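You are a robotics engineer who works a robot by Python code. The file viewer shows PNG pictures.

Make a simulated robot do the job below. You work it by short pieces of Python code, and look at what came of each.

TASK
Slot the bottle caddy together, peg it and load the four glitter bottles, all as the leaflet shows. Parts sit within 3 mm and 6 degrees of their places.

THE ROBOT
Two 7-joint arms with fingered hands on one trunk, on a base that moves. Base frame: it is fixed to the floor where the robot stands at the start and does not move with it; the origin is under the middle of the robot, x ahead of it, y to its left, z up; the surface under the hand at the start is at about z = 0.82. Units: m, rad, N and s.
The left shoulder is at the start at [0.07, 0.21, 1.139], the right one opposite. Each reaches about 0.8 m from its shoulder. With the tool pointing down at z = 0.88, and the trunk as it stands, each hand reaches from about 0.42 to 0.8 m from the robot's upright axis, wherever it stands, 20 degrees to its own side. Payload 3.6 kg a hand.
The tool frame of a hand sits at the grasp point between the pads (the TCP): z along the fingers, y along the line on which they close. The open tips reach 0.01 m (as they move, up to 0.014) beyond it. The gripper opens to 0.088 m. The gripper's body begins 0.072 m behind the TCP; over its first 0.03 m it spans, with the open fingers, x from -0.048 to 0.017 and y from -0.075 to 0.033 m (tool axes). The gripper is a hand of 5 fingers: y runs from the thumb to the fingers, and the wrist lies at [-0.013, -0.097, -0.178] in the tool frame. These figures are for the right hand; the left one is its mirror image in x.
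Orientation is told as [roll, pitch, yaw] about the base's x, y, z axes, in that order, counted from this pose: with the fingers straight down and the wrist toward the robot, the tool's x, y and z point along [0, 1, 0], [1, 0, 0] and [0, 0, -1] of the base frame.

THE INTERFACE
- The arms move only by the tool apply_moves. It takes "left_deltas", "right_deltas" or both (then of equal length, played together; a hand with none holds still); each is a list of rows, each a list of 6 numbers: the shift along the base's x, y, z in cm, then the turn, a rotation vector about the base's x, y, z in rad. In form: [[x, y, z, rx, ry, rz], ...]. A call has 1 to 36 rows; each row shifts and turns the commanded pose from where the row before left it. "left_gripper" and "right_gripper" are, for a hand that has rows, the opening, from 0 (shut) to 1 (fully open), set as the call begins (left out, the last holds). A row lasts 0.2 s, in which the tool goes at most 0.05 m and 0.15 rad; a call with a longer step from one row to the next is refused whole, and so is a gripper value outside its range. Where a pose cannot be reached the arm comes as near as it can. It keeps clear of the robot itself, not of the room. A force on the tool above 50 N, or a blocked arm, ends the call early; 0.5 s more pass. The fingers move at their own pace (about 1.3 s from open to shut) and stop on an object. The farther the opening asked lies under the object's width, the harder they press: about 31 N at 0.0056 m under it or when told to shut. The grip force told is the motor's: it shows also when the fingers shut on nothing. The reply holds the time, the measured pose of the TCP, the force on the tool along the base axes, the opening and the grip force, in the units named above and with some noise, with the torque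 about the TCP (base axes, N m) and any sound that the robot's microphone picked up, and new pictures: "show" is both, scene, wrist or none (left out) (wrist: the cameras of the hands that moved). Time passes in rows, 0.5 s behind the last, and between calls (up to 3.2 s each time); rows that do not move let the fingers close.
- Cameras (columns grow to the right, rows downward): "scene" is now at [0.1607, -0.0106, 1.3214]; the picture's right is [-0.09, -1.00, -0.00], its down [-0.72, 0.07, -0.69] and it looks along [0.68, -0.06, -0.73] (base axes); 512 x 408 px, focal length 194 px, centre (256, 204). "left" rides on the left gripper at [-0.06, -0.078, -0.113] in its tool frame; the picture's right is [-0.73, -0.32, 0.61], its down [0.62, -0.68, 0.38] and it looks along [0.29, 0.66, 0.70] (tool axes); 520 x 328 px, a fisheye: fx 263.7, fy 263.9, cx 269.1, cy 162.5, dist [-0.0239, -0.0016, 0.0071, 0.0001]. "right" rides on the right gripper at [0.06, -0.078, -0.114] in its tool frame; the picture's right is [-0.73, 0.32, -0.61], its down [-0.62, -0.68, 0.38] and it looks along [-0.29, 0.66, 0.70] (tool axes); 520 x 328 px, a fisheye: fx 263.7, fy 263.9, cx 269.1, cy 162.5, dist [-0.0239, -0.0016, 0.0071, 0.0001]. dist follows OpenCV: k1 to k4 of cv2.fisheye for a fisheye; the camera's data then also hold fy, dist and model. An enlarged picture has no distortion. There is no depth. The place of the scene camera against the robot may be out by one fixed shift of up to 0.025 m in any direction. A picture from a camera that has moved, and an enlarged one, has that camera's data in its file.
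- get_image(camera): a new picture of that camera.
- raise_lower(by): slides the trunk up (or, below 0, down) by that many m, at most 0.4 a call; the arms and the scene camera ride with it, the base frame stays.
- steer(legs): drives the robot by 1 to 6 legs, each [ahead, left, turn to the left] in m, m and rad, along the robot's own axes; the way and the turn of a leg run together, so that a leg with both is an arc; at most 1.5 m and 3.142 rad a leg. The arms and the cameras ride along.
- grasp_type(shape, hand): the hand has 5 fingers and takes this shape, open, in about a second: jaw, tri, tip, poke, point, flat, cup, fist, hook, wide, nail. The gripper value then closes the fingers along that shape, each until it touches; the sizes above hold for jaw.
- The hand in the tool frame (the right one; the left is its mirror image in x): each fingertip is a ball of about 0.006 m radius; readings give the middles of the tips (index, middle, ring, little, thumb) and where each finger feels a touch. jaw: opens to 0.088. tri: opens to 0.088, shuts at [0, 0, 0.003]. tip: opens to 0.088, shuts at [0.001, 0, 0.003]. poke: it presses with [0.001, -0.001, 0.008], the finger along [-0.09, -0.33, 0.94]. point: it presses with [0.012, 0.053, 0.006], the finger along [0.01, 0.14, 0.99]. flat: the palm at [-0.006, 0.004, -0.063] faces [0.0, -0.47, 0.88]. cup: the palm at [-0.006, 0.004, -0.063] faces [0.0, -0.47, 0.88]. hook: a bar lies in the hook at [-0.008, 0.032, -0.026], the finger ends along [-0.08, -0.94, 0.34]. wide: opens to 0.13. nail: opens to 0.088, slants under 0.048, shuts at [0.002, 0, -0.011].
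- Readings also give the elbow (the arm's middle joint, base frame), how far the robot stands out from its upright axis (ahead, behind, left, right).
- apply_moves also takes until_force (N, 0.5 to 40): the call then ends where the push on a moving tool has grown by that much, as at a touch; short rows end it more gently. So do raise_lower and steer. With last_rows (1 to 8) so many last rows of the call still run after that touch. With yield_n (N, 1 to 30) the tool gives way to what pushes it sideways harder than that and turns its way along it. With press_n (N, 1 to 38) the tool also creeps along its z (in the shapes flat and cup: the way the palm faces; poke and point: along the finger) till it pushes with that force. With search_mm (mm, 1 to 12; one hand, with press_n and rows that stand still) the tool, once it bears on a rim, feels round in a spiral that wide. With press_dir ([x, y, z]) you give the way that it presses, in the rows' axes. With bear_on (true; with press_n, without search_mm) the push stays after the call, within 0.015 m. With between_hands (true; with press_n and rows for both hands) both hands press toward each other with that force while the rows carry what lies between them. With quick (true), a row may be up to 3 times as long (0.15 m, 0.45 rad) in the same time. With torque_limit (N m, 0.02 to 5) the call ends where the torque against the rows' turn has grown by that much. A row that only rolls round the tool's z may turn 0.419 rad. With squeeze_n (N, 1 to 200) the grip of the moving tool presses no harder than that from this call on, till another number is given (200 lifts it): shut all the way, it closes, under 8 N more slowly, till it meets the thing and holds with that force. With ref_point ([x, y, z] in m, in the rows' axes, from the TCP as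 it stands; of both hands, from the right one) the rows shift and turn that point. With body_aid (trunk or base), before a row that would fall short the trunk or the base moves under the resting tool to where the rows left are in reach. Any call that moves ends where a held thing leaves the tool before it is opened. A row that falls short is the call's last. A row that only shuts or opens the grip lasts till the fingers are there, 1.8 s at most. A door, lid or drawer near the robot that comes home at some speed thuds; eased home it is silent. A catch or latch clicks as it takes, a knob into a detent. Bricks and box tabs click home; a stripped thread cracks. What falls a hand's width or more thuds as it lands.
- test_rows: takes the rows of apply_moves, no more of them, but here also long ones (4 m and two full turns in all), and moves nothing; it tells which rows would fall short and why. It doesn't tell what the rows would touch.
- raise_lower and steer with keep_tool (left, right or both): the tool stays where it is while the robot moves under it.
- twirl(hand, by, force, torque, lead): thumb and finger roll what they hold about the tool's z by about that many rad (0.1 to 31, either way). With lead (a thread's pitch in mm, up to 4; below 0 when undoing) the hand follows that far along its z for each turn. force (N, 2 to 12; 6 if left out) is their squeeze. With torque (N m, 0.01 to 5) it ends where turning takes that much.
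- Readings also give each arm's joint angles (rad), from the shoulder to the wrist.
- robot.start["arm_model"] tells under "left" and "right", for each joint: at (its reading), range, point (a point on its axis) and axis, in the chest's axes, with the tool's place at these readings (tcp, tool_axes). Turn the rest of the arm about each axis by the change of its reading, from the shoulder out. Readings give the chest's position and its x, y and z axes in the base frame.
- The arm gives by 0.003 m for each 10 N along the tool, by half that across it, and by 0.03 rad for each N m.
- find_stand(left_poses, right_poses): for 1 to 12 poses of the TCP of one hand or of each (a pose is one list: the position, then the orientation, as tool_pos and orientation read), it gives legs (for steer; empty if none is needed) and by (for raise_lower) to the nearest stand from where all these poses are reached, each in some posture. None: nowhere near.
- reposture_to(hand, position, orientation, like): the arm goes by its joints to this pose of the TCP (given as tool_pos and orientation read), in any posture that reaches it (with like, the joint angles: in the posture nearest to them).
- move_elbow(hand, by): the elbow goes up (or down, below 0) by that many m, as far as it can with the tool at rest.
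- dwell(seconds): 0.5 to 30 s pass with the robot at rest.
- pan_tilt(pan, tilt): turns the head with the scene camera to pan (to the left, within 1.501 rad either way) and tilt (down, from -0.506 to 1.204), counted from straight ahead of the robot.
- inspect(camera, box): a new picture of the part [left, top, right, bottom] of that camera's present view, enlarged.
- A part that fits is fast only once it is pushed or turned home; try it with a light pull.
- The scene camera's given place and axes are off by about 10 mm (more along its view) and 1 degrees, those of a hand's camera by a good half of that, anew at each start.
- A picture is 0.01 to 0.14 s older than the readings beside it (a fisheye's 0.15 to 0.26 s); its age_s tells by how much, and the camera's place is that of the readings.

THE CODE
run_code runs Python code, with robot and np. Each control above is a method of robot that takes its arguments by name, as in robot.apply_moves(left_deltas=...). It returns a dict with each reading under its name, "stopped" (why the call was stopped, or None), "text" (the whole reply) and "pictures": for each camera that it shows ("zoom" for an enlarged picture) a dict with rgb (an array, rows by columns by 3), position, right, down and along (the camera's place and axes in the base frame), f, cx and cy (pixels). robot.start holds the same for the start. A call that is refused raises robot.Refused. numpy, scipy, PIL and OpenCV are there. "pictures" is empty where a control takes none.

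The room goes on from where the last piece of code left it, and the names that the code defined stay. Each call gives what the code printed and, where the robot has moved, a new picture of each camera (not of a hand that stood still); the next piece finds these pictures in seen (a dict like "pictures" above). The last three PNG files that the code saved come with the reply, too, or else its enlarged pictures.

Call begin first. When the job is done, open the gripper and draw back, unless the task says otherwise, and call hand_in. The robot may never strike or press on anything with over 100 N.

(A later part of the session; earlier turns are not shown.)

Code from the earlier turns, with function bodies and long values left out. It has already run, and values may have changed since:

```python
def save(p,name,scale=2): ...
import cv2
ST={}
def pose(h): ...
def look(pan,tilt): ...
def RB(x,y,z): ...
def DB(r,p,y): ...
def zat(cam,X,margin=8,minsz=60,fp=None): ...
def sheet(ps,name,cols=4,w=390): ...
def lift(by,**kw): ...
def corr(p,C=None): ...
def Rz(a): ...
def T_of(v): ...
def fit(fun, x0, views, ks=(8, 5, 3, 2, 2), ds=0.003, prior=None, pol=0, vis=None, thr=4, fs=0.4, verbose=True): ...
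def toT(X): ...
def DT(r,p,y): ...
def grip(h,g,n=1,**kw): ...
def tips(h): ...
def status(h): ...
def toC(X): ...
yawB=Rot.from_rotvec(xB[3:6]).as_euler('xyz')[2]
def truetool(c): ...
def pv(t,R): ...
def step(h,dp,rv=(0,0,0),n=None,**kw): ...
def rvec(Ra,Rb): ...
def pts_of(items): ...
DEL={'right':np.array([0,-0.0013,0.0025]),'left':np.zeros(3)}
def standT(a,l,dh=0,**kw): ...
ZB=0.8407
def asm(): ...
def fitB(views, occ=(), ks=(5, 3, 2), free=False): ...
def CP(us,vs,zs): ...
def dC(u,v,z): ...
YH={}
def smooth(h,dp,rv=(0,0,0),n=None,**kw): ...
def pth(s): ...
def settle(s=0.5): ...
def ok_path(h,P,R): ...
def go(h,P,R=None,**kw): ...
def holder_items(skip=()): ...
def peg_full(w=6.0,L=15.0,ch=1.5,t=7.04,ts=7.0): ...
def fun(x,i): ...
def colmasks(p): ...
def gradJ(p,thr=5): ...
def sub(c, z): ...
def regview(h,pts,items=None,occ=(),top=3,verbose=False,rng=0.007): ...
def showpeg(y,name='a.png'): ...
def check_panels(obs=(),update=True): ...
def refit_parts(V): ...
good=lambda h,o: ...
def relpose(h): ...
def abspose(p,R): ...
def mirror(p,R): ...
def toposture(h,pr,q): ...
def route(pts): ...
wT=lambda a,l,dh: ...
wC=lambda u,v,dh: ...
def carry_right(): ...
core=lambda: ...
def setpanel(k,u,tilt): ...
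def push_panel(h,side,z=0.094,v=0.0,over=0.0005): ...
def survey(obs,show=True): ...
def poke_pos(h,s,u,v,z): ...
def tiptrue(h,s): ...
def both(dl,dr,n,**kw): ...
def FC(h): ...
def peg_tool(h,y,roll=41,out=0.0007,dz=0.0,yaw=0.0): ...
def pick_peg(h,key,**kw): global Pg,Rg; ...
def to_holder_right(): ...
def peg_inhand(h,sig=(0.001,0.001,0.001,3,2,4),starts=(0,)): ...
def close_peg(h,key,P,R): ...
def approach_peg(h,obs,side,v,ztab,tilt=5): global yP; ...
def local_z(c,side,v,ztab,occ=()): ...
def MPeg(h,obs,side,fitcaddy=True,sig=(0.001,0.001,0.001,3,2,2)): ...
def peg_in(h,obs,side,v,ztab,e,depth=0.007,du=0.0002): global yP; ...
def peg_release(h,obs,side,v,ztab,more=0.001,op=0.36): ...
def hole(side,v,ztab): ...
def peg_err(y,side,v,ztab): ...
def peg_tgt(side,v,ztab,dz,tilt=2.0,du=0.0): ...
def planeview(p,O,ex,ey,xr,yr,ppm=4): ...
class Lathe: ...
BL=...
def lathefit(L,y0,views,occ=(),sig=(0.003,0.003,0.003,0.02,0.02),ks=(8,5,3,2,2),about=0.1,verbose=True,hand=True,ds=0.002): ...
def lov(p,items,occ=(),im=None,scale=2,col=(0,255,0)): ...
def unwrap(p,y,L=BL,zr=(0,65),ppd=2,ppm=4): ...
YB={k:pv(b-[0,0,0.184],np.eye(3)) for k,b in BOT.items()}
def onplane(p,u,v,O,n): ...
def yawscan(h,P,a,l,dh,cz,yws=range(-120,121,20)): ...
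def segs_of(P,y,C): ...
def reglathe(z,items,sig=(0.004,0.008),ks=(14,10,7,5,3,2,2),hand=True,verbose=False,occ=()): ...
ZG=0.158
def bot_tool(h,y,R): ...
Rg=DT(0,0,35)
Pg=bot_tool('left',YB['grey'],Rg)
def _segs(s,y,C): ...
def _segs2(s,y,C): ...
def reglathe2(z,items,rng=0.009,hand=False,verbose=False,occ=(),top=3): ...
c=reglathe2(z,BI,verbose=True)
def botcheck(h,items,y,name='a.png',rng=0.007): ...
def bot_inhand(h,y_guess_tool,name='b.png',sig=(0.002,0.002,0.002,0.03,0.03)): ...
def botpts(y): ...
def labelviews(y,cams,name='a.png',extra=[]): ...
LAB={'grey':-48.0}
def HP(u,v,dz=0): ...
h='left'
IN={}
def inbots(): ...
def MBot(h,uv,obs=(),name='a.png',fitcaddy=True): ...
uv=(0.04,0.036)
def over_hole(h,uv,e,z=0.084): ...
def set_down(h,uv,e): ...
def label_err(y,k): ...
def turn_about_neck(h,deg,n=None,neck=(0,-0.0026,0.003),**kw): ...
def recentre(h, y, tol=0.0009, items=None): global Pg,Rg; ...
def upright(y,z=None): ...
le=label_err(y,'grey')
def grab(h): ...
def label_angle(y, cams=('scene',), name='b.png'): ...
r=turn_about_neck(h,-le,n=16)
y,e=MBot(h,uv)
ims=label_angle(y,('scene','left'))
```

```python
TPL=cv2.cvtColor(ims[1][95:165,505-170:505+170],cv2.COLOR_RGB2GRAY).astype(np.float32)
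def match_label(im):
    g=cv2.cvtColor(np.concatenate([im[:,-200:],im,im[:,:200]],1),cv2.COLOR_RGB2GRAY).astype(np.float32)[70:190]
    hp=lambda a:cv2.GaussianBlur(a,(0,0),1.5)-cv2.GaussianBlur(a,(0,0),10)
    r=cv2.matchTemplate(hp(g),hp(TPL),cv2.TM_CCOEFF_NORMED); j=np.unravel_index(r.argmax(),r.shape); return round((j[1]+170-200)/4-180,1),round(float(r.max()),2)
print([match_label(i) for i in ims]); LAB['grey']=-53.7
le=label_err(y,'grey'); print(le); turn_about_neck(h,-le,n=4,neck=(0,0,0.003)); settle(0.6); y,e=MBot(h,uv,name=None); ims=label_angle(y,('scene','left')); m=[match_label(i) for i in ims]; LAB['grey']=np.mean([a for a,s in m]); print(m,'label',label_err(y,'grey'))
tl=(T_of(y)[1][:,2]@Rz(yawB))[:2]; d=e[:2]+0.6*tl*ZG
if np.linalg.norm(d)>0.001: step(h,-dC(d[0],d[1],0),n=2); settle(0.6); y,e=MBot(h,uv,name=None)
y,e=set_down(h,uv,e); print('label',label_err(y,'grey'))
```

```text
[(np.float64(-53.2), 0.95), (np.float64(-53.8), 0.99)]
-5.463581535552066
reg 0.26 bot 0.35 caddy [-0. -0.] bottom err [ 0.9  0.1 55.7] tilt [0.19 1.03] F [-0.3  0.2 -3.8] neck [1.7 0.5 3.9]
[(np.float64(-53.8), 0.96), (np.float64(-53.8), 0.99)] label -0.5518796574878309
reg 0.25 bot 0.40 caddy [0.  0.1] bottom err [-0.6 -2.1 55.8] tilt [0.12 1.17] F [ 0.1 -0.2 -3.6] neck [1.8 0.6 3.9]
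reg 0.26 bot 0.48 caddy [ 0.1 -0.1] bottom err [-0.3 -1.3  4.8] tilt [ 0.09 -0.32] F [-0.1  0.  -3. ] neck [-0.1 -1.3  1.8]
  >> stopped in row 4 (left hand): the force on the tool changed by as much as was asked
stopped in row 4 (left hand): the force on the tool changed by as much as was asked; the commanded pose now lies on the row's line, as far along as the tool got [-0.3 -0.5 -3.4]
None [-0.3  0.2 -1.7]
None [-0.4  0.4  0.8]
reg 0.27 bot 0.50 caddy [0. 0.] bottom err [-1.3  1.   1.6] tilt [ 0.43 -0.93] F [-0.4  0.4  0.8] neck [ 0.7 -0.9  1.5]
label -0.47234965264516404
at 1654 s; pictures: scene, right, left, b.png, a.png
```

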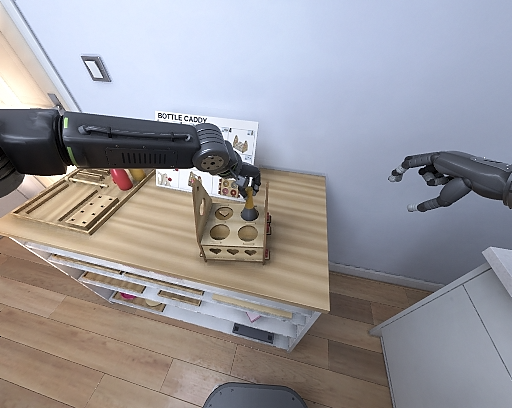

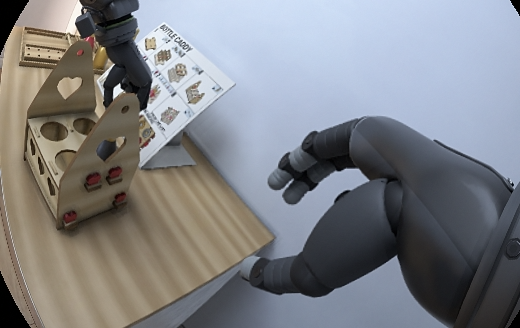

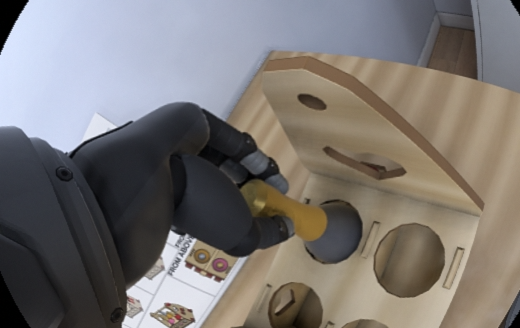

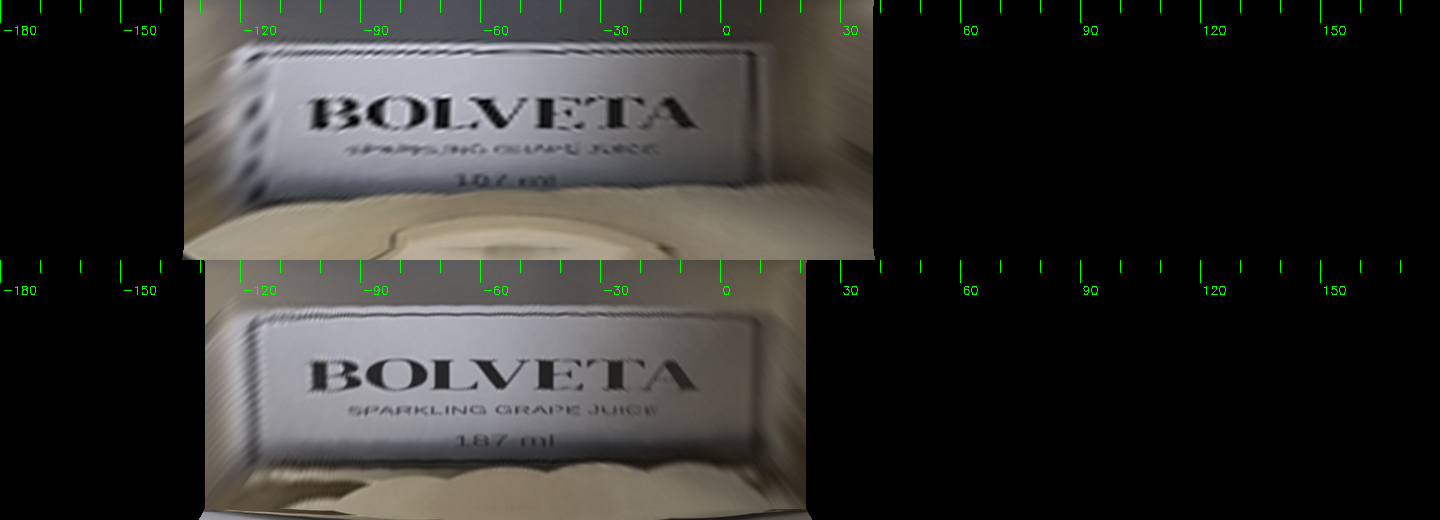

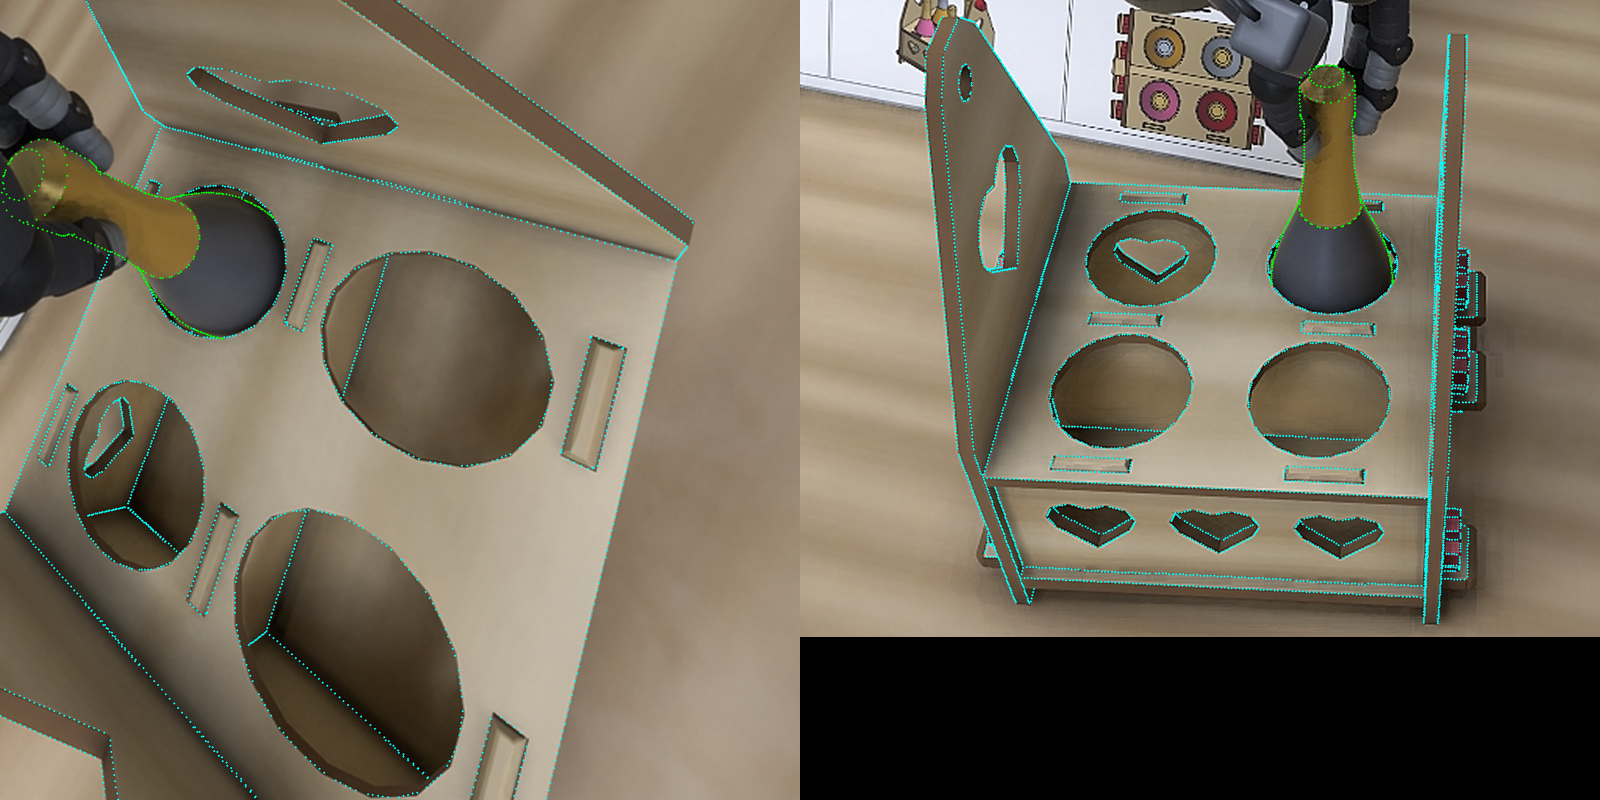

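```python
def let_go(h,k,uv,y):
    grip(h,0.0,n=2,squeeze_n=4); grip(h,0.3,n=2); grip(h,0.45,n=2); settle(0.5)
    r=lift(0.11,until_force=3); assert not r['stopped'],r['stopped']; settle(0.6)
    y=upright(y,ZB); zs=zat('scene',np.r_[pts_of(asm()),botpts(y)],margin=2); oc=[(BL,y)]+inbots(); fitB([zs],occ=oc)
    ch=regview(h,np.r_[CP([-0.09,0.09],[-0.075,0.075],[0.076]),botpts(y)],occ=oc)
    y=lathefit(BL,y,[zs,ch],occ=asm()+inbots(),ks=(5,3,2,2),hand=False,sig=(0.002,0.002,0.002,0.01,0.01)); print(k,'err',np.round((T_of(y)[0]-HP(*uv))@Rz(yawB)*1e3,1),'tilt',np.degrees(T_of(y)[1][:2,2]).round(2))
    IN[k]=tuple(toC(T_of(y)[0])[:2]); sheet([lov(p,inbots(),occ=asm()) for p in (zs,ch)],'a.png',2,800)
let_go(h,'grey',uv,y); YBtray=dict(YB); del YB['grey']
```

```text
fit: ['scene 2949/7820 in 2291 med 0.37']
caddy moved [-0.11  0.02] mm 0.01 deg
fit: ['scene 247/377 in 162 med 0.43', 'left 214/377 in 116 med 0.61']
grey err [-1.9  1.5  1.1] tilt [-0.76 -0.68]
at 1667 s; pictures: scene, right, left, a.png
```

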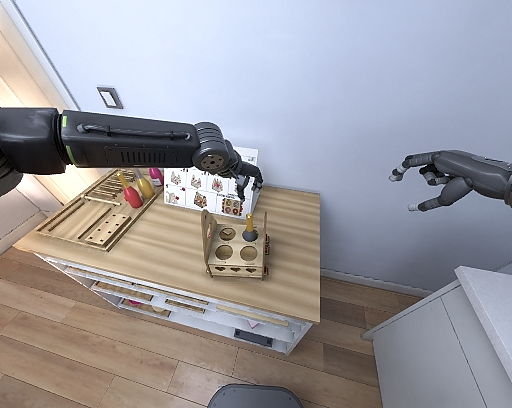

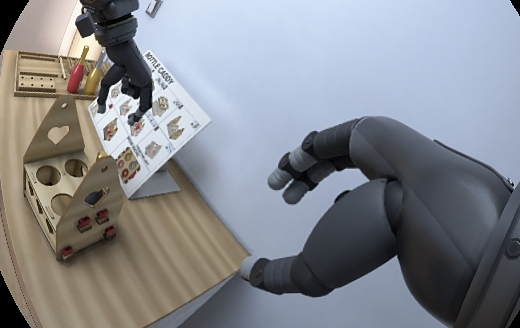

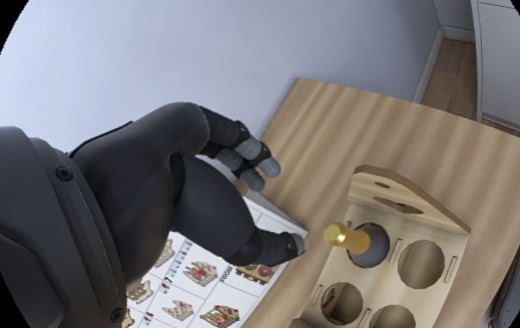

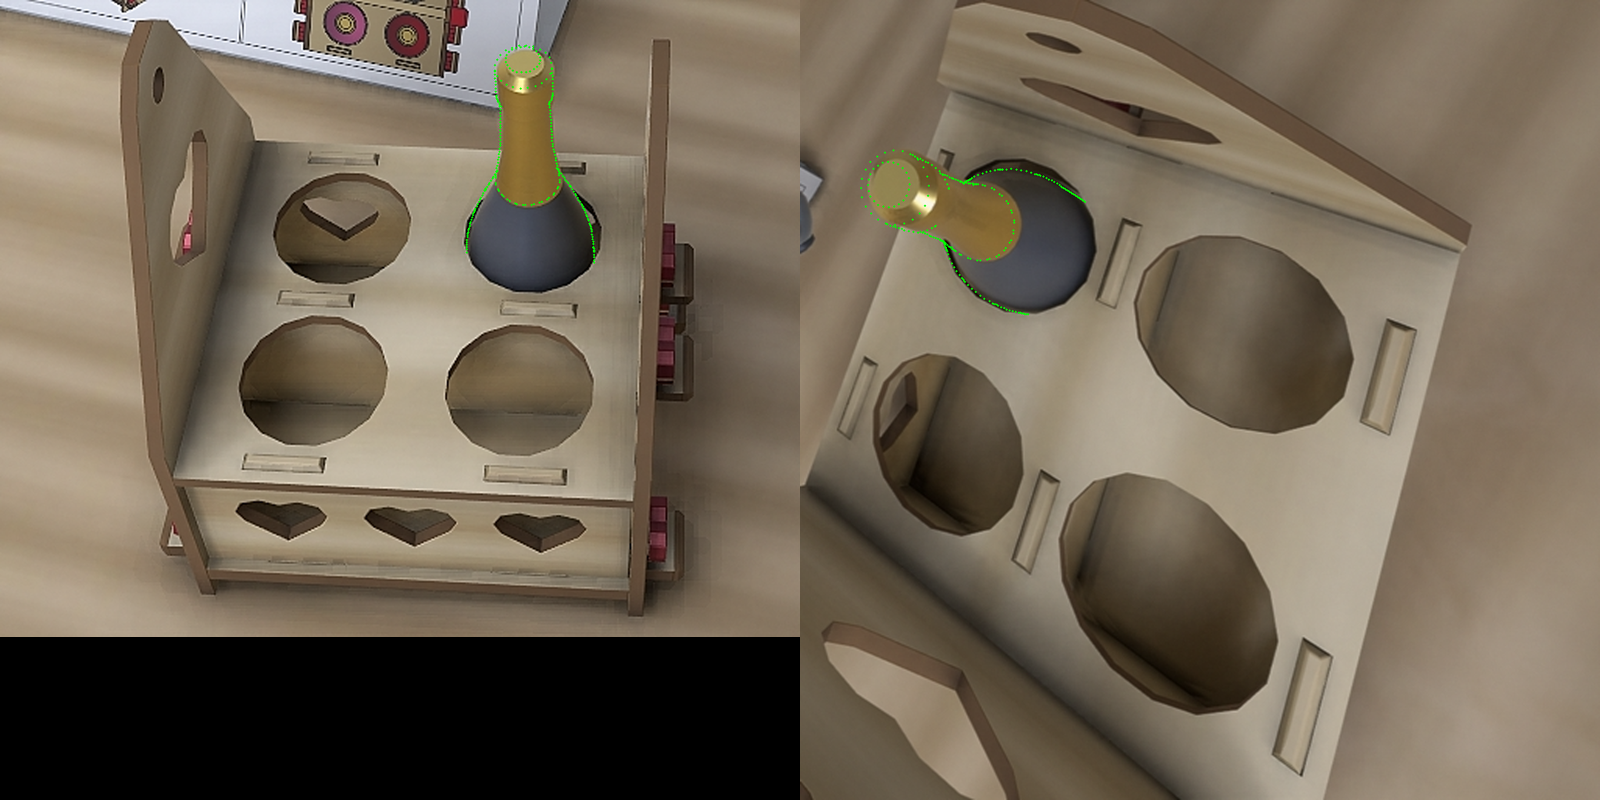

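```python
def check_in(k,uv,obs,show=True):
    y=pv(HP(*IN[k]),np.eye(3)); oc=inbots(); zs=zat('scene',np.r_[pts_of(asm()),botpts(y)],margin=2)
    V=[zat('scene',botpts(y),margin=4)]+[(lambda c:sub(c,zat(o,botpts(y),margin=4)))(regview(o,np.r_[CP([-0.09,0.09],[-0.075,0.075],[0.076]),botpts(y)],occ=oc)) for o in obs]
    others=[(BL,pv(HP(*p),np.eye(3))) for j,p in IN.items() if j!=k]
    y=lathefit(BL,y,V,occ=asm()+others,ks=(7,5,3,2,2),hand=False,sig=(0.003,0.003,0.001,0.00005,0.00005)); print(k,'err',np.round((T_of(y)[0]-HP(*uv))@Rz(yawB)*1e3,1),'tilt',np.degrees(T_of(y)[1][:2,2]).round(2))
    IN[k]=tuple(toC(T_of(y)[0])[:2])
    if show: sheet([lov(p,[(BL,y)],occ=asm()+others) for p in V],'a.png',len(V),640)
check_in('grey',uv,['left','right'])
```

```text
fit: ['scene 245/377 in 142 med 0.56', 'left 177/377 in 111 med 0.51', 'right 75/381 in 48 med 0.33']
grey err [-0.8 -0.9  0.9] tilt [-0.  0.]
at 1667 s; pictures: a.png
```

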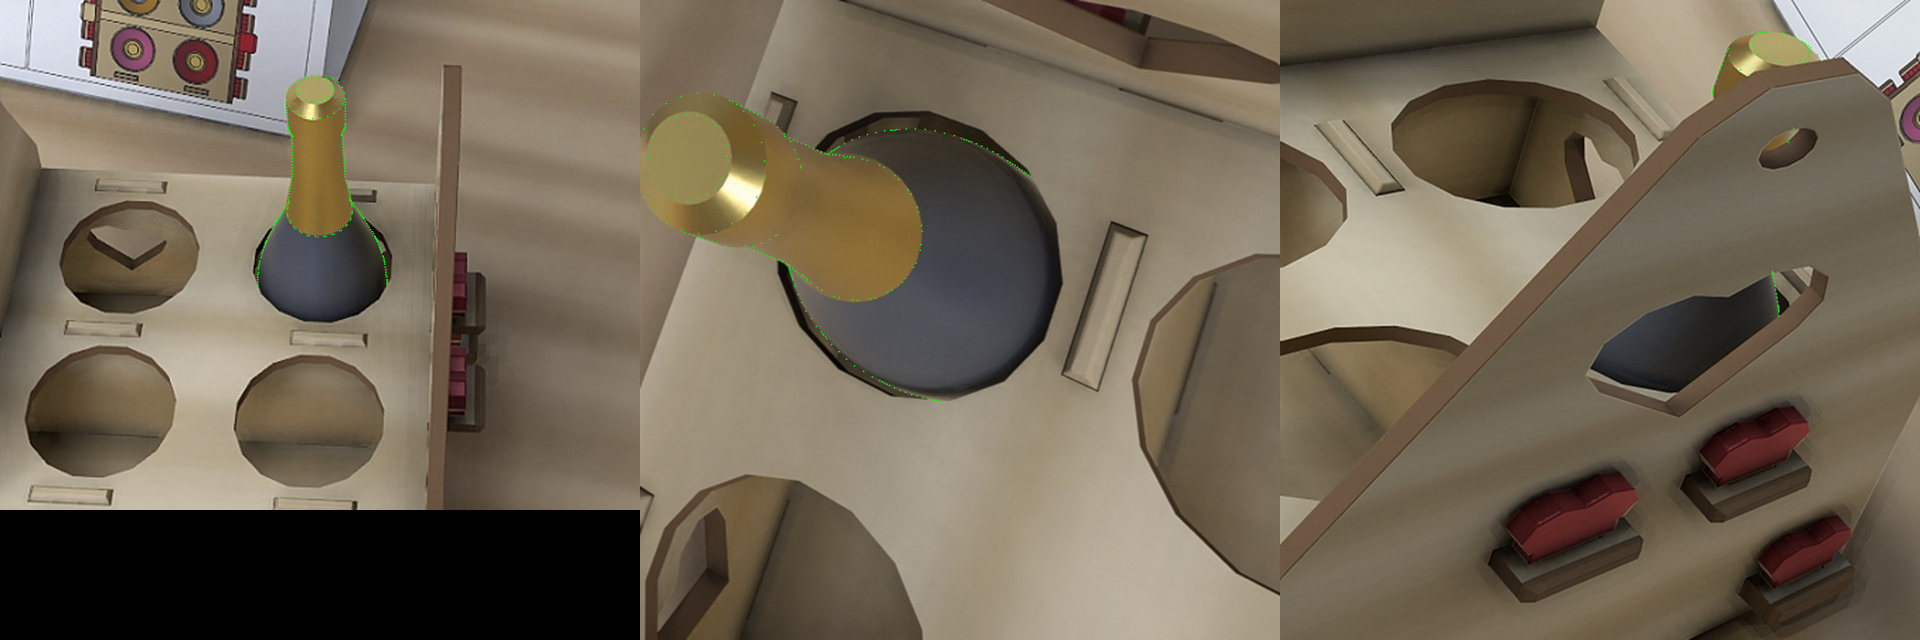

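```python
BL.p[2:,0]+=0.001; BL.rings[:,0]+=0.001; ZG=0.159
for k in YB: YB[k]=upright(YB[k],0.8215)
save(np.concatenate([unwrap(c,YB[k],ppd=4) for k in('gold','red')]),'a.png',1)
route([wC(0.0,-0.80,0)])
go('left',RB(0.45,0.24,1.26),DB(-10,-25,-20)); go('right',RB(0.55,-0.2,1.20),DB(0,0,25)); grip('right',0.5,n=2); print(ST['chest position'])
Pg=T_of(YB['gold'])[0]+[0,0,ZG]
yawscan('right',Pg,-0.46,0.0,0,1.22,range(-90,121,30))
yawscan('right',Pg,-0.47,-0.02,20,1.22,range(-90,151,30))
```

```text
left at [ 0.2869 -0.4064  1.2617] [ -9.6 -25.2  -0. ] err mm [-2.2  1.9  1.7] deg 0.42 F [0.1, -0.4, -0.9] q [2.042, 1.611, -1.829, 2.381, 1.314, -0.688, 0.616]
right at [ 0.5378 -0.7856  1.2001] [ 0.1 -0.2 45.5] err mm [2.7 1.1 0.1] deg 0.37 F [0.5, 0.9, 0.2] q [1.241, 0.929, -0.972, 1.861, 1.216, -1.335, 0.394]
[-0.0502, -0.7859, 1.3248]
right -0.46 0.0 0 1.22 -90:-- -60:0.11 -30:0.28 0:0.34 30:0.54 60:0.42 90:-- 120:--
right -0.47 -0.02 20 1.22 -90:0.06 -60:0.08 -30:0.18 0:0.37 30:0.43 60:0.51 90:0.16 120:-- 150:--
at 1675 s; pictures: scene, right, left, a.png
```

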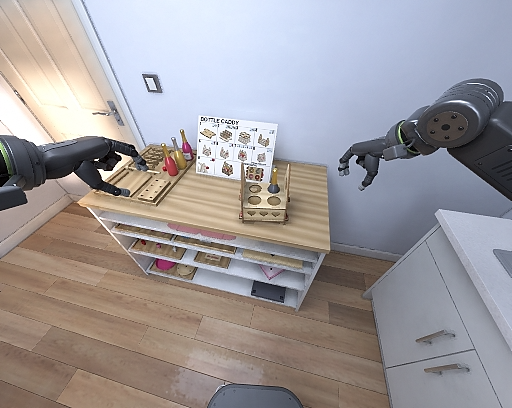

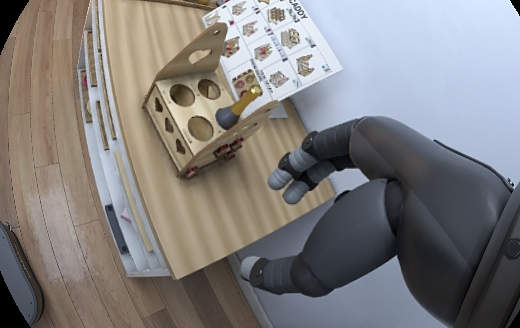

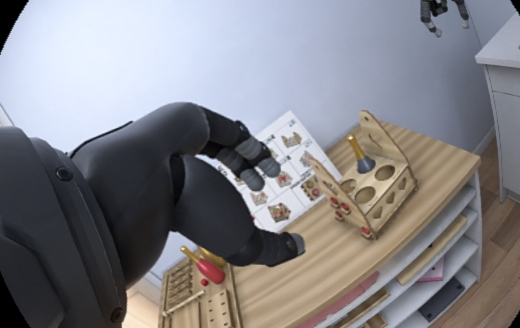

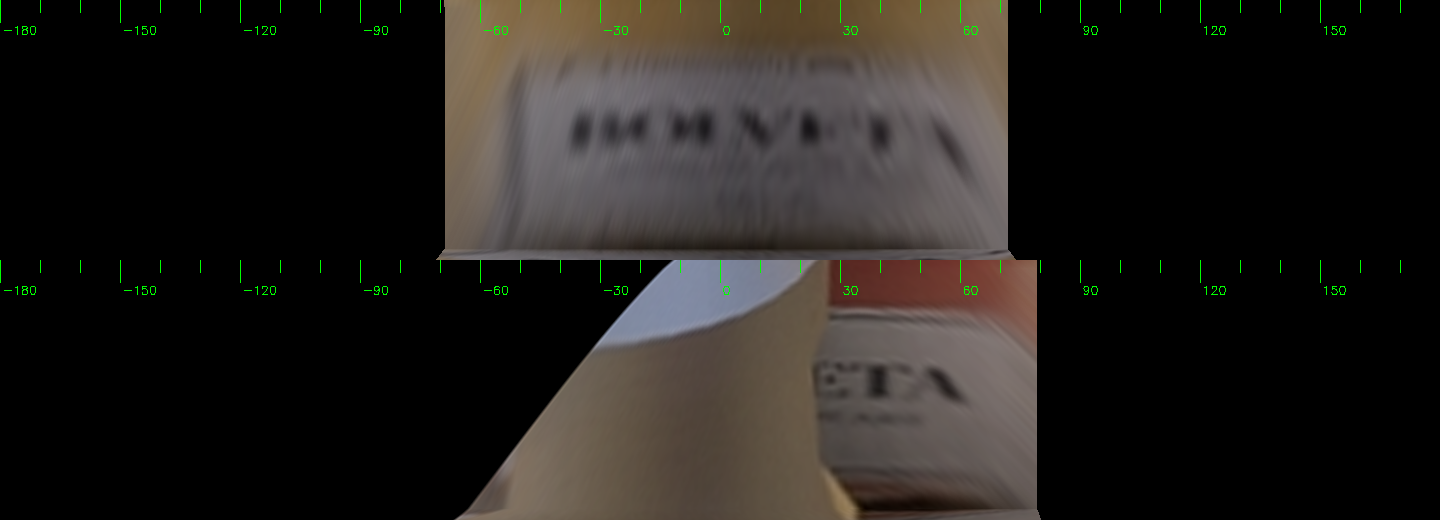

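```python
LAB['gold']=12.0; LAB['red']=13.0; LAB['pink']=-179.5
route([wT(-0.72,-0.05,15)]); standT(-0.47,-0.03,15); lift(1.225-ST['chest position'][2]); look(-0.45,0.6); settle(0.5)
def refit_tray(prev=()):
    pts=np.concatenate([botpts(y) for y in YB.values()]); z=zat('scene',pts,margin=4)
    for k in YB:
        YB[k]=lathefit(BL,YB[k],[z]+list(prev),occ=[(BL,y) for j,y in YB.items() if j!=k],sig=(0.004,0.004,0.0003,0.0001,0.0001),hand=False); print(k,(toT(T_of(YB[k])[0])*1e3).round(1))
    return z
z3=refit_tray(); BI=[(BL,y) for y in YB.values()]
h='right'; y=YB['gold']; Rg=DT(0,0,75); Pg=bot_tool(h,y,Rg)-Rg@[0,-0.0015,0]; print(ok_path(h,Pg,Rg)[1][:100])
go(h,Pg+[0,0,0.07],Rg); P,R=botcheck(h,BI,y,rng=0.009)
t=robot.test_rows(right_deltas=[[0,0,-7,0,0,0]]+[[0,0,0,0,0,-np.radians(10)]]*16)['text']; print(t[:200])
sheet([lov(z3,BI),lov(botcheck.c,BI)],'a.png',2,800)
```

```text
base [0.122  0.0958 0.426 ] asked [0.1257 0.0973 0.4215]
fit: ['scene 260/381 in 224 med 0.29']
pink [ 309.1 -190.5  818.4]
fit: ['scene 264/381 in 216 med 0.24']
gold [ 210.7 -192.8  821.5]
fit: ['scene 347/381 in 278 med 0.32']
red [ 144.5 -179.3  818.8]
every row is in reach
right fingertips at the last pose, as now bent (base frame): [[0.82, 0.075, 0.
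right at [0.8242 0.0456 1.0558] [ 0.3 -0.2 84.1] err mm [ 0.4 -2.  -0.2] deg 0.34 F [-0.1, 0.5, 0.0] q [1.389, 0.86, -1.166, 0.993, 1.857, -1.351, -0.974]
med 0.46 n 384 true-read [ 3.7  2.  -0.4] err(tool xy, z) [-3.8  0.6 69.9] [-0.39  0.22 -1.28]
every row is in reach
right fingertips at the last pose, as now bent (base frame): [[0.838, 0.021, 0.983], [0.824, 0.017, 0.983], [0.802, 0.047, 1.032], [0.793, 0.046, 1.038], [0.817, 0.073, 0.984]]
at 1689 s; pictures: scene, right, left, a.png
```

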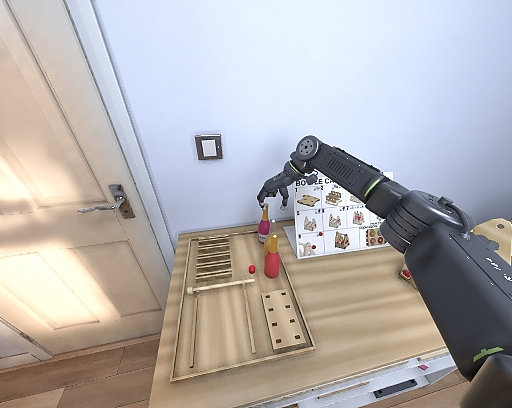

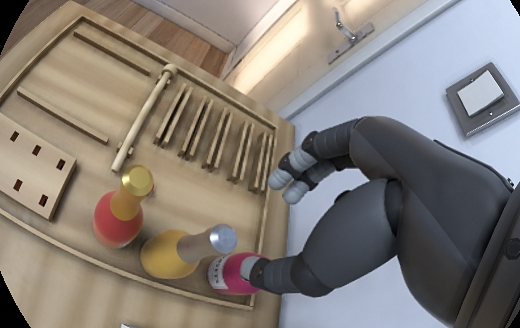

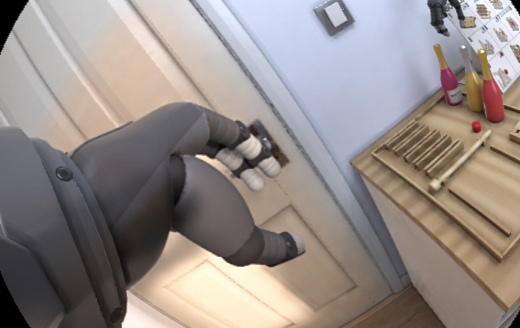

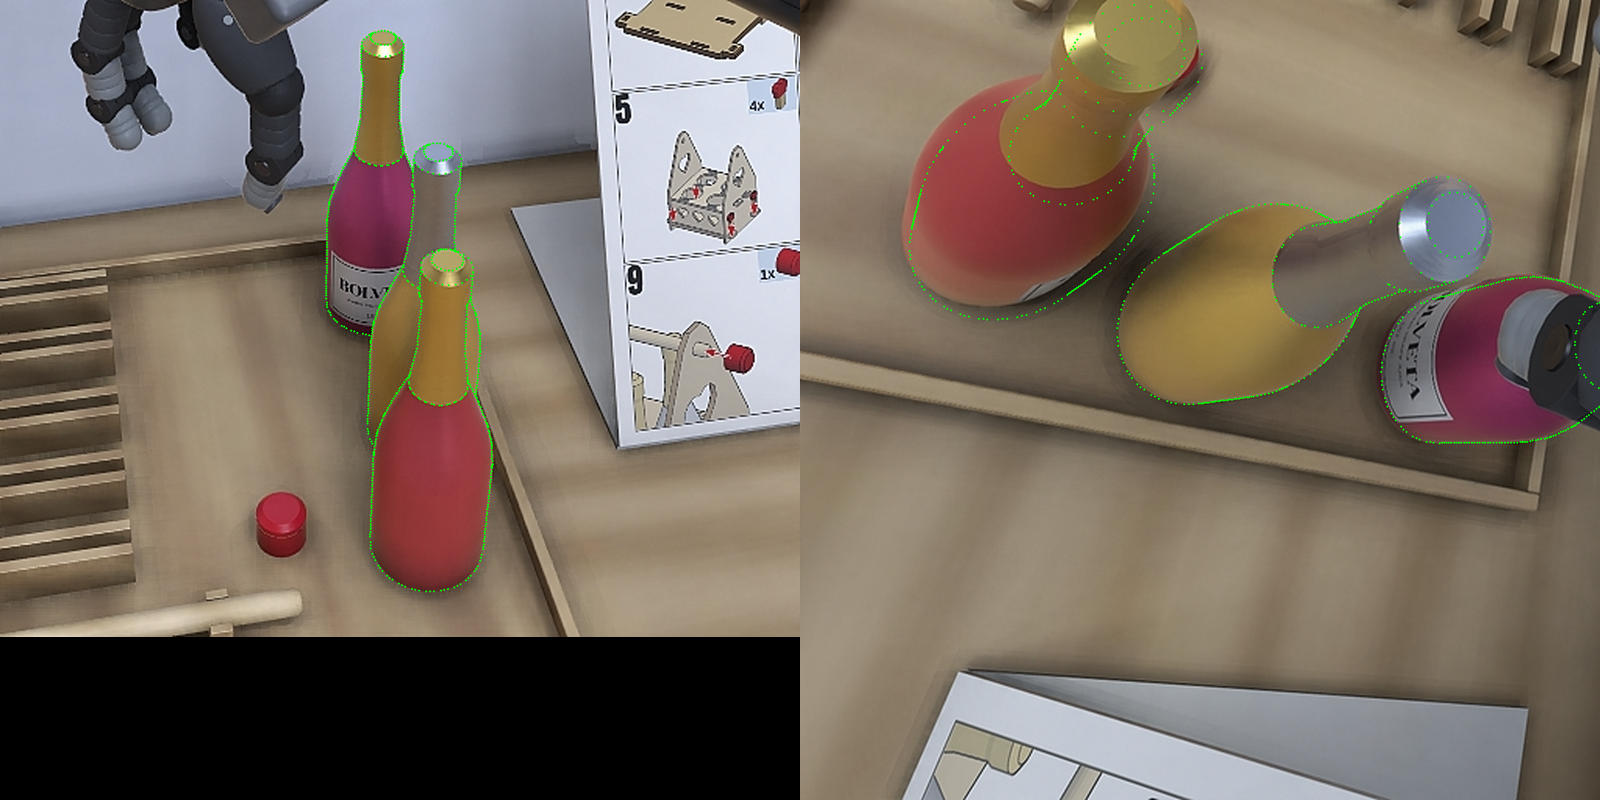

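```python
def standfit(L,y0,views,occ=(),ks=(8,5,3,2,2),verbose=False):
    t0,R0=T_of(y0); Cs=[np.array(corr(p)['position']) for p in views]; ps=lambda d:pv(t0+[d[0],d[1],0],R0)
    def vis(d,i,p,X):
        ok=~L.hides(ps(d),X,Cs[i])
        for Q,w in occ: ok&=~Q.hides(w,X,Cs[i])
        return ok
    d=fit(lambda d,i:L.segs(ps(d),Cs[i]),np.zeros(2),views,ks=ks,ds=0.002,vis=vis,verbose=verbose); return ps(d)
ZT=0.8218
def refit_tray(z=None):
    pts=np.concatenate([botpts(y) for y in YB.values()]); z=z or zat('scene',pts,margin=4)
    for k in YB:
        YB[k]=standfit(BL,upright(YB[k],ZT),[z],occ=[(BL,y) for j,y in YB.items() if j!=k],verbose=True); print(k,(toT(T_of(YB[k])[0])*1e3).round(1))
    return z
for k in YB: YB[k]=YBtray[k].copy()
refit_tray(z3); BI=[(BL,y) for y in YB.values()]; y=YB['gold']; Pg=bot_tool(h,y,Rg)-Rg@[0,-0.0015,0]
def descend(h,y,items):
    P,R=botcheck(h,items,y,rng=0.009); assert botcheck.c['med']<0.7
    step(h,Pg+[0,0,0.042]-P,rvec(R,Rg),n=5); P,R=botcheck(h,items,y); assert np.linalg.norm((P-Pg)[:2])<0.004
    r=step(h,Pg+[0,0,0.02]-P,n=5,until_force=3); P,R=botcheck(h,items,y); assert np.linalg.norm((P-Pg)[:2])<0.004
    r=step(h,Pg-P,n=5,until_force=3); P,R=botcheck(h,items,y)
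    for k in range(2):
        if np.linalg.norm(P-Pg)>0.001: step(h,Pg-P,n=2); P,R=botcheck(h,items,y)
    o='left' if h=='right' else 'right'; bx=np.array([Pg+[0,0,0.05],Pg-[0,0,0.05]])
    sheet([lov(botcheck.c,items),zat('scene',bx,margin=8),zat(o,bx,margin=8)],'a.png',3,640); status(h)
    YH[h]=pv(R.T@(T_of(y)[0]-P),R.T@T_of(y)[1]); return P,R
P,R=descend(h,y,BI)
```

```text
fit: ['scene 259/380 in 207 med 0.36']
pink [ 304.4 -189.4  821.8]
fit: ['scene 264/380 in 217 med 0.22']
gold [ 210.3 -192.7  821.8]
fit: ['scene 344/380 in 261 med 0.29']
red [ 141.7 -178.4  821.8]
med 0.50 n 555 true-read [ 3.9  3.  -2.4] err(tool xy, z) [-4.3  1.5 67.5] [-0.55  0.16 -0.15]
med 0.54 n 554 true-read [ 3.2  2.9 -1.1] err(tool xy, z) [-0.3 -0.3 42.4] [-0.29 -0.22 -0.1 ]
med 0.54 n 572 true-read [ 3.5  3.7 -1.4] err(tool xy, z) [ 0.4 -0.  20.2] [-0.24 -0.24 -0.05]
med 0.48 n 563 true-read [ 4.4  3.1 -1.3] err(tool xy, z) [-0.4 -0.2  0.3] [-0.11 -0.3  -0.16]
right pos [0.8194 0.0444 0.9879] ori [-0.2 -0.3 84.1] F [0.0, 0.06, 0.01] T [-0.02, -0.01, 0.02] gap 0.0433 grip 0.1 touch None
at 1696 s; pictures: scene, right, a.png
```

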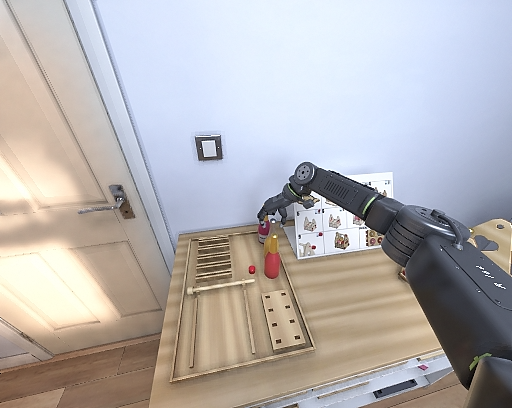

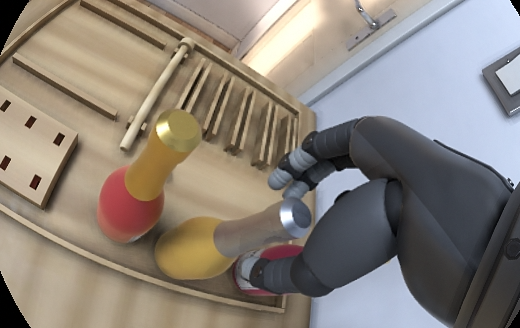

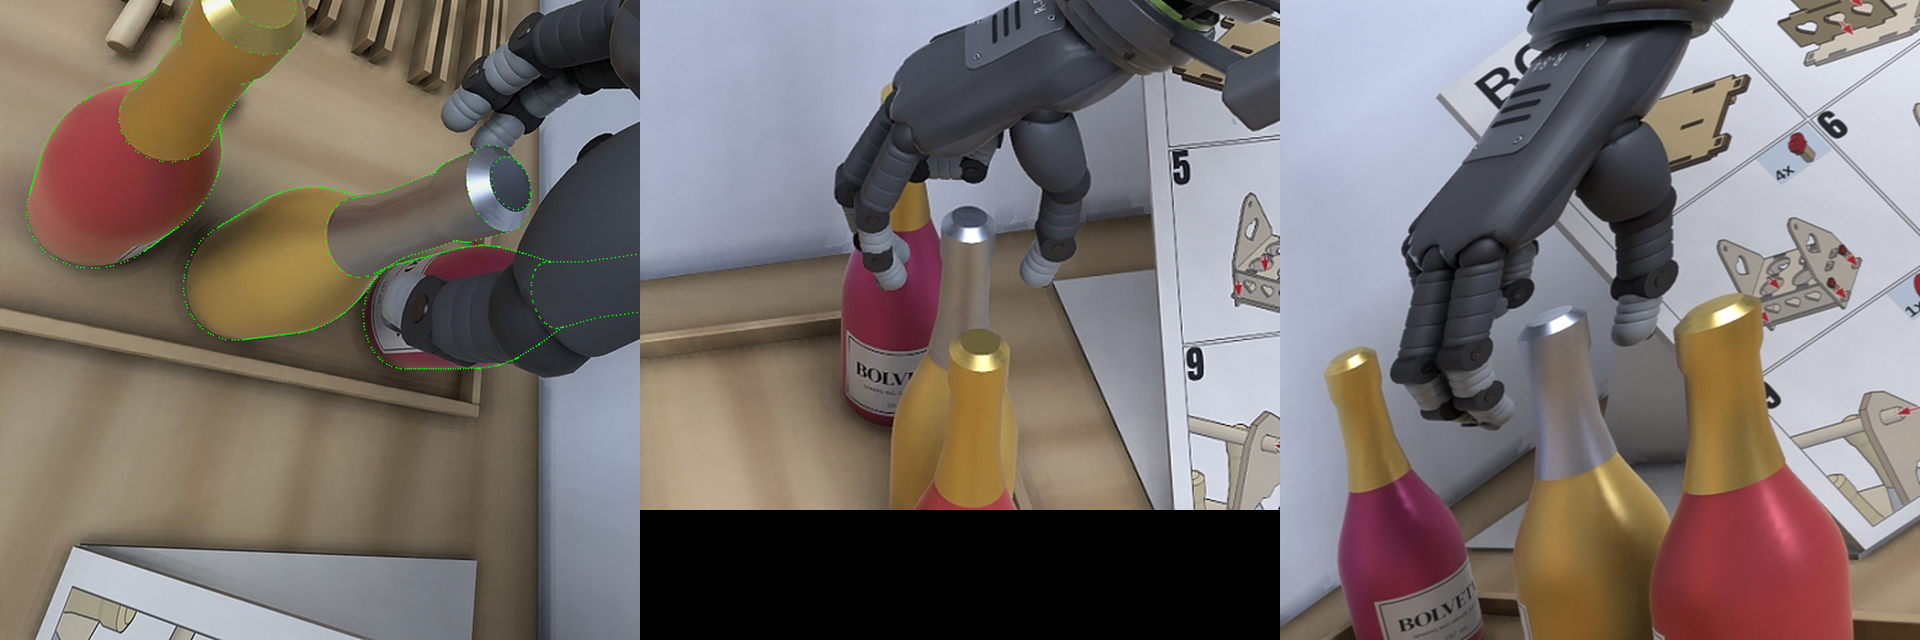

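```python
def finecentre(h,k):
    global Pg,BI
    for i in range(3):
        c=botcheck.c; YB[k]=standfit(BL,YB[k],[c],occ=[(BL,y) for j,y in YB.items() if j!=k],verbose=True); y=YB[k]; BI=[(BL,w) for w in YB.values()]
        P,R=truetool(c); Pg=bot_tool(h,y,Rg)-Rg@[0,-0.0015,0]; print(k,(toT(T_of(y)[0])*1e3).round(1),'err',np.round(np.r_[((P-Pg)@Rg)[:2],(P-Pg)[2]]*1e3,1))
        if np.linalg.norm((P-Pg)[:2])<0.0009 and abs((P-Pg)[2])<0.0015: break
        step(h,Pg-P,n=2); botcheck(h,BI,y)
    YH[h]=pv(R.T@(T_of(y)[0]-P),R.T@T_of(y)[1]); save(lov(c,BI),'a.png',0.7); return y
y=finecentre(h,'gold'); grab(h); print(tips(h)[[0,1,4]])
r=smooth(h,[0,0,0.012],n=6); settle(0.8); status(h); yy=bot_inhand(h,YH[h])
```

```text
fit: ['right 328/380 in 205 med 0.48']
gold [ 210.6 -192.6  821.8] err [-0.1 -0.3  0.3]
right pos [0.8216 0.0458 0.9867] ori [-0.3 -0.2 84. ] F [0.22, -0.45, 0.12] T [-0.03, -0.02, 0.0] gap 0.0121 grip 11.7 touch [[0.0047, 0.0081, 0.0031], [-0.0051, 0.0091, 0.0031], None, None, [-0.001, -0.0109, 0.0032]]
[[ 0.0078  0.0118  0.003 ]
 [-0.0086  0.0125  0.0034]
 [ 0.     -0.0146  0.0034]]
right pos [0.8199 0.045  0.9999] ori [-0.2 -0.4 84.2] F [-0.02, -0.19, -3.49] T [0.01, 0.0, 0.02] gap 0.0106 grip 11.5 touch [[0.005, 0.009, 0.004], [-0.0053, 0.009, 0.0024], None, None, [0.0002, -0.01, 0.0033]]
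fit: ['right 308/381 in 202 med 0.41']
neck in tool [-0.4  0.1  5. ] tilt world [-0.23  0.11] tilt tool [0.   0.51]
at 1703 s; pictures: scene, right, a.png, b.png
```

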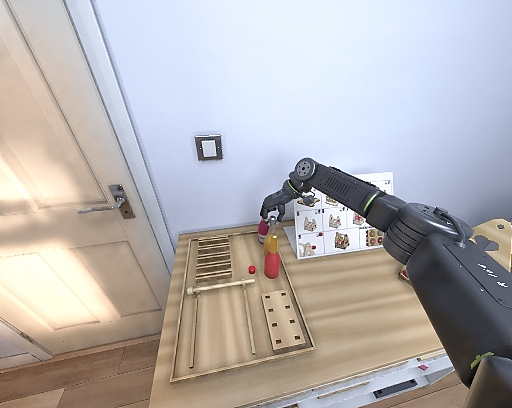

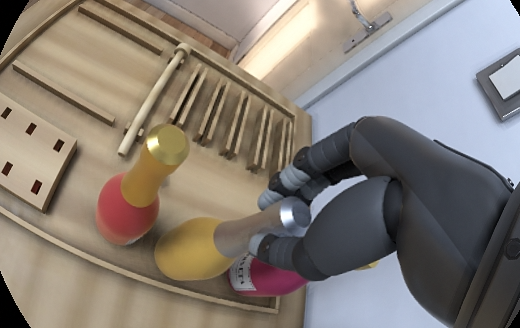

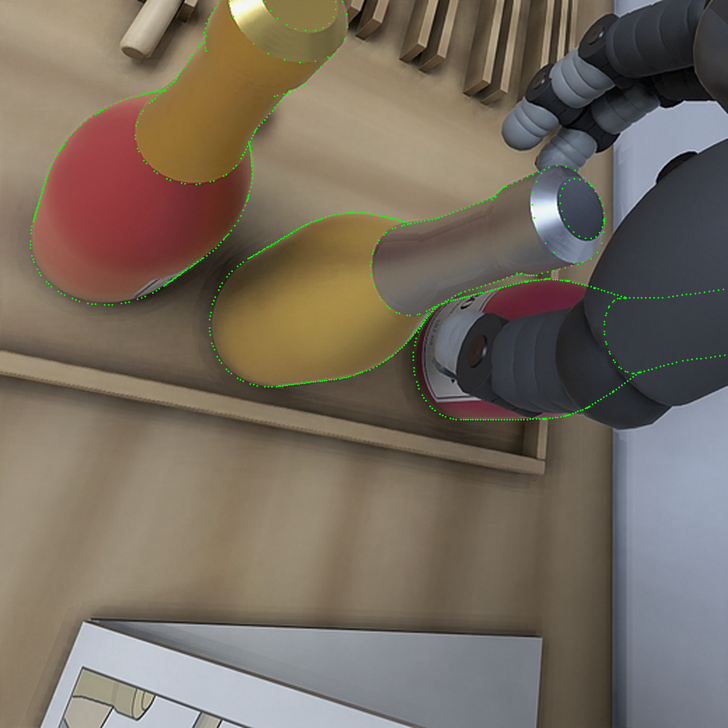

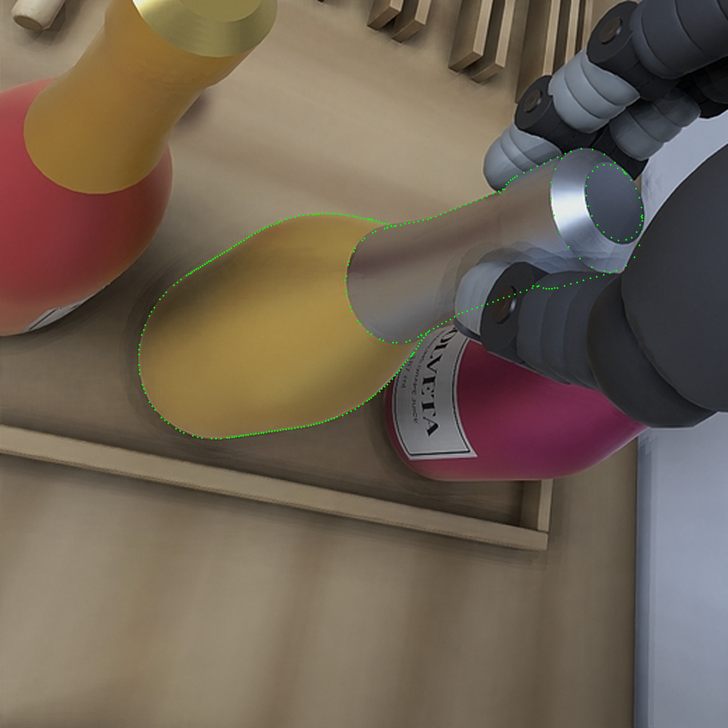

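```python
def touch_down(h,dz):
    if dz>0.004: r=step(h,[0,0,-(dz-0.003)],n=5,until_force=2.5)
    for k in range(10):
        settle(0.5); f=FC(h)
        if f[2]>-1.2: break
        step(h,[0,0,-0.001],n=2)
    print('down after',k,f)
t=robot.test_rows(right_deltas=[[0,0,0,0,0,-np.radians(12.5)]]*10)['text']; print(t[:60])
turn_about_neck(h,-125,n=36,neck=(0,0,0.003)); settle(0.6); status(h); print(ST[h+'_joint angles'])
oth=[(BL,w) for k,w in YB.items() if k!='gold']
yy=bot_inhand(h,YH[h]); zs=zat('scene',botpts(yy),margin=6); y=lathefit(BL,yy,[zs],occ=oth,hand=False,sig=(0.003,0.003,0.002,0.005,0.005)); print(toT(T_of(y)[0])*1e3,toT(T_of(yy)[0])*1e3); save(lov(zs,[(BL,y)]+oth),'a.png',0.7)
```

```text
every row is in reach
right fingertips at the last pose, as 
right pos [0.8208 0.0436 1.0001] ori [ -0.3  -0.4 -40.6] F [0.21, -0.1, -3.35] T [-0.01, 0.02, -0.01] gap 0.0116 grip 12.4 touch [[0.0056, 0.0076, 0.0027], [-0.0043, 0.0088, 0.0029], None, None, [-0.0005, -0.0107, 0.0028]]
[1.822, 0.695, -2.14, 1.407, 1.187, -1.388, 1.922]
fit: ['right 311/381 in 204 med 0.45']
neck in tool [ 0.1 -1.3  3.7] tilt world [-0.6   0.23] tilt tool [-0.44 -0.09]
fit: ['scene 247/381 in 192 med 0.34']
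[ 210.8484 -190.788   835.3572] [ 208.3864 -192.4329  833.0608]
at 1711 s; pictures: scene, right, b.png, a.png
```

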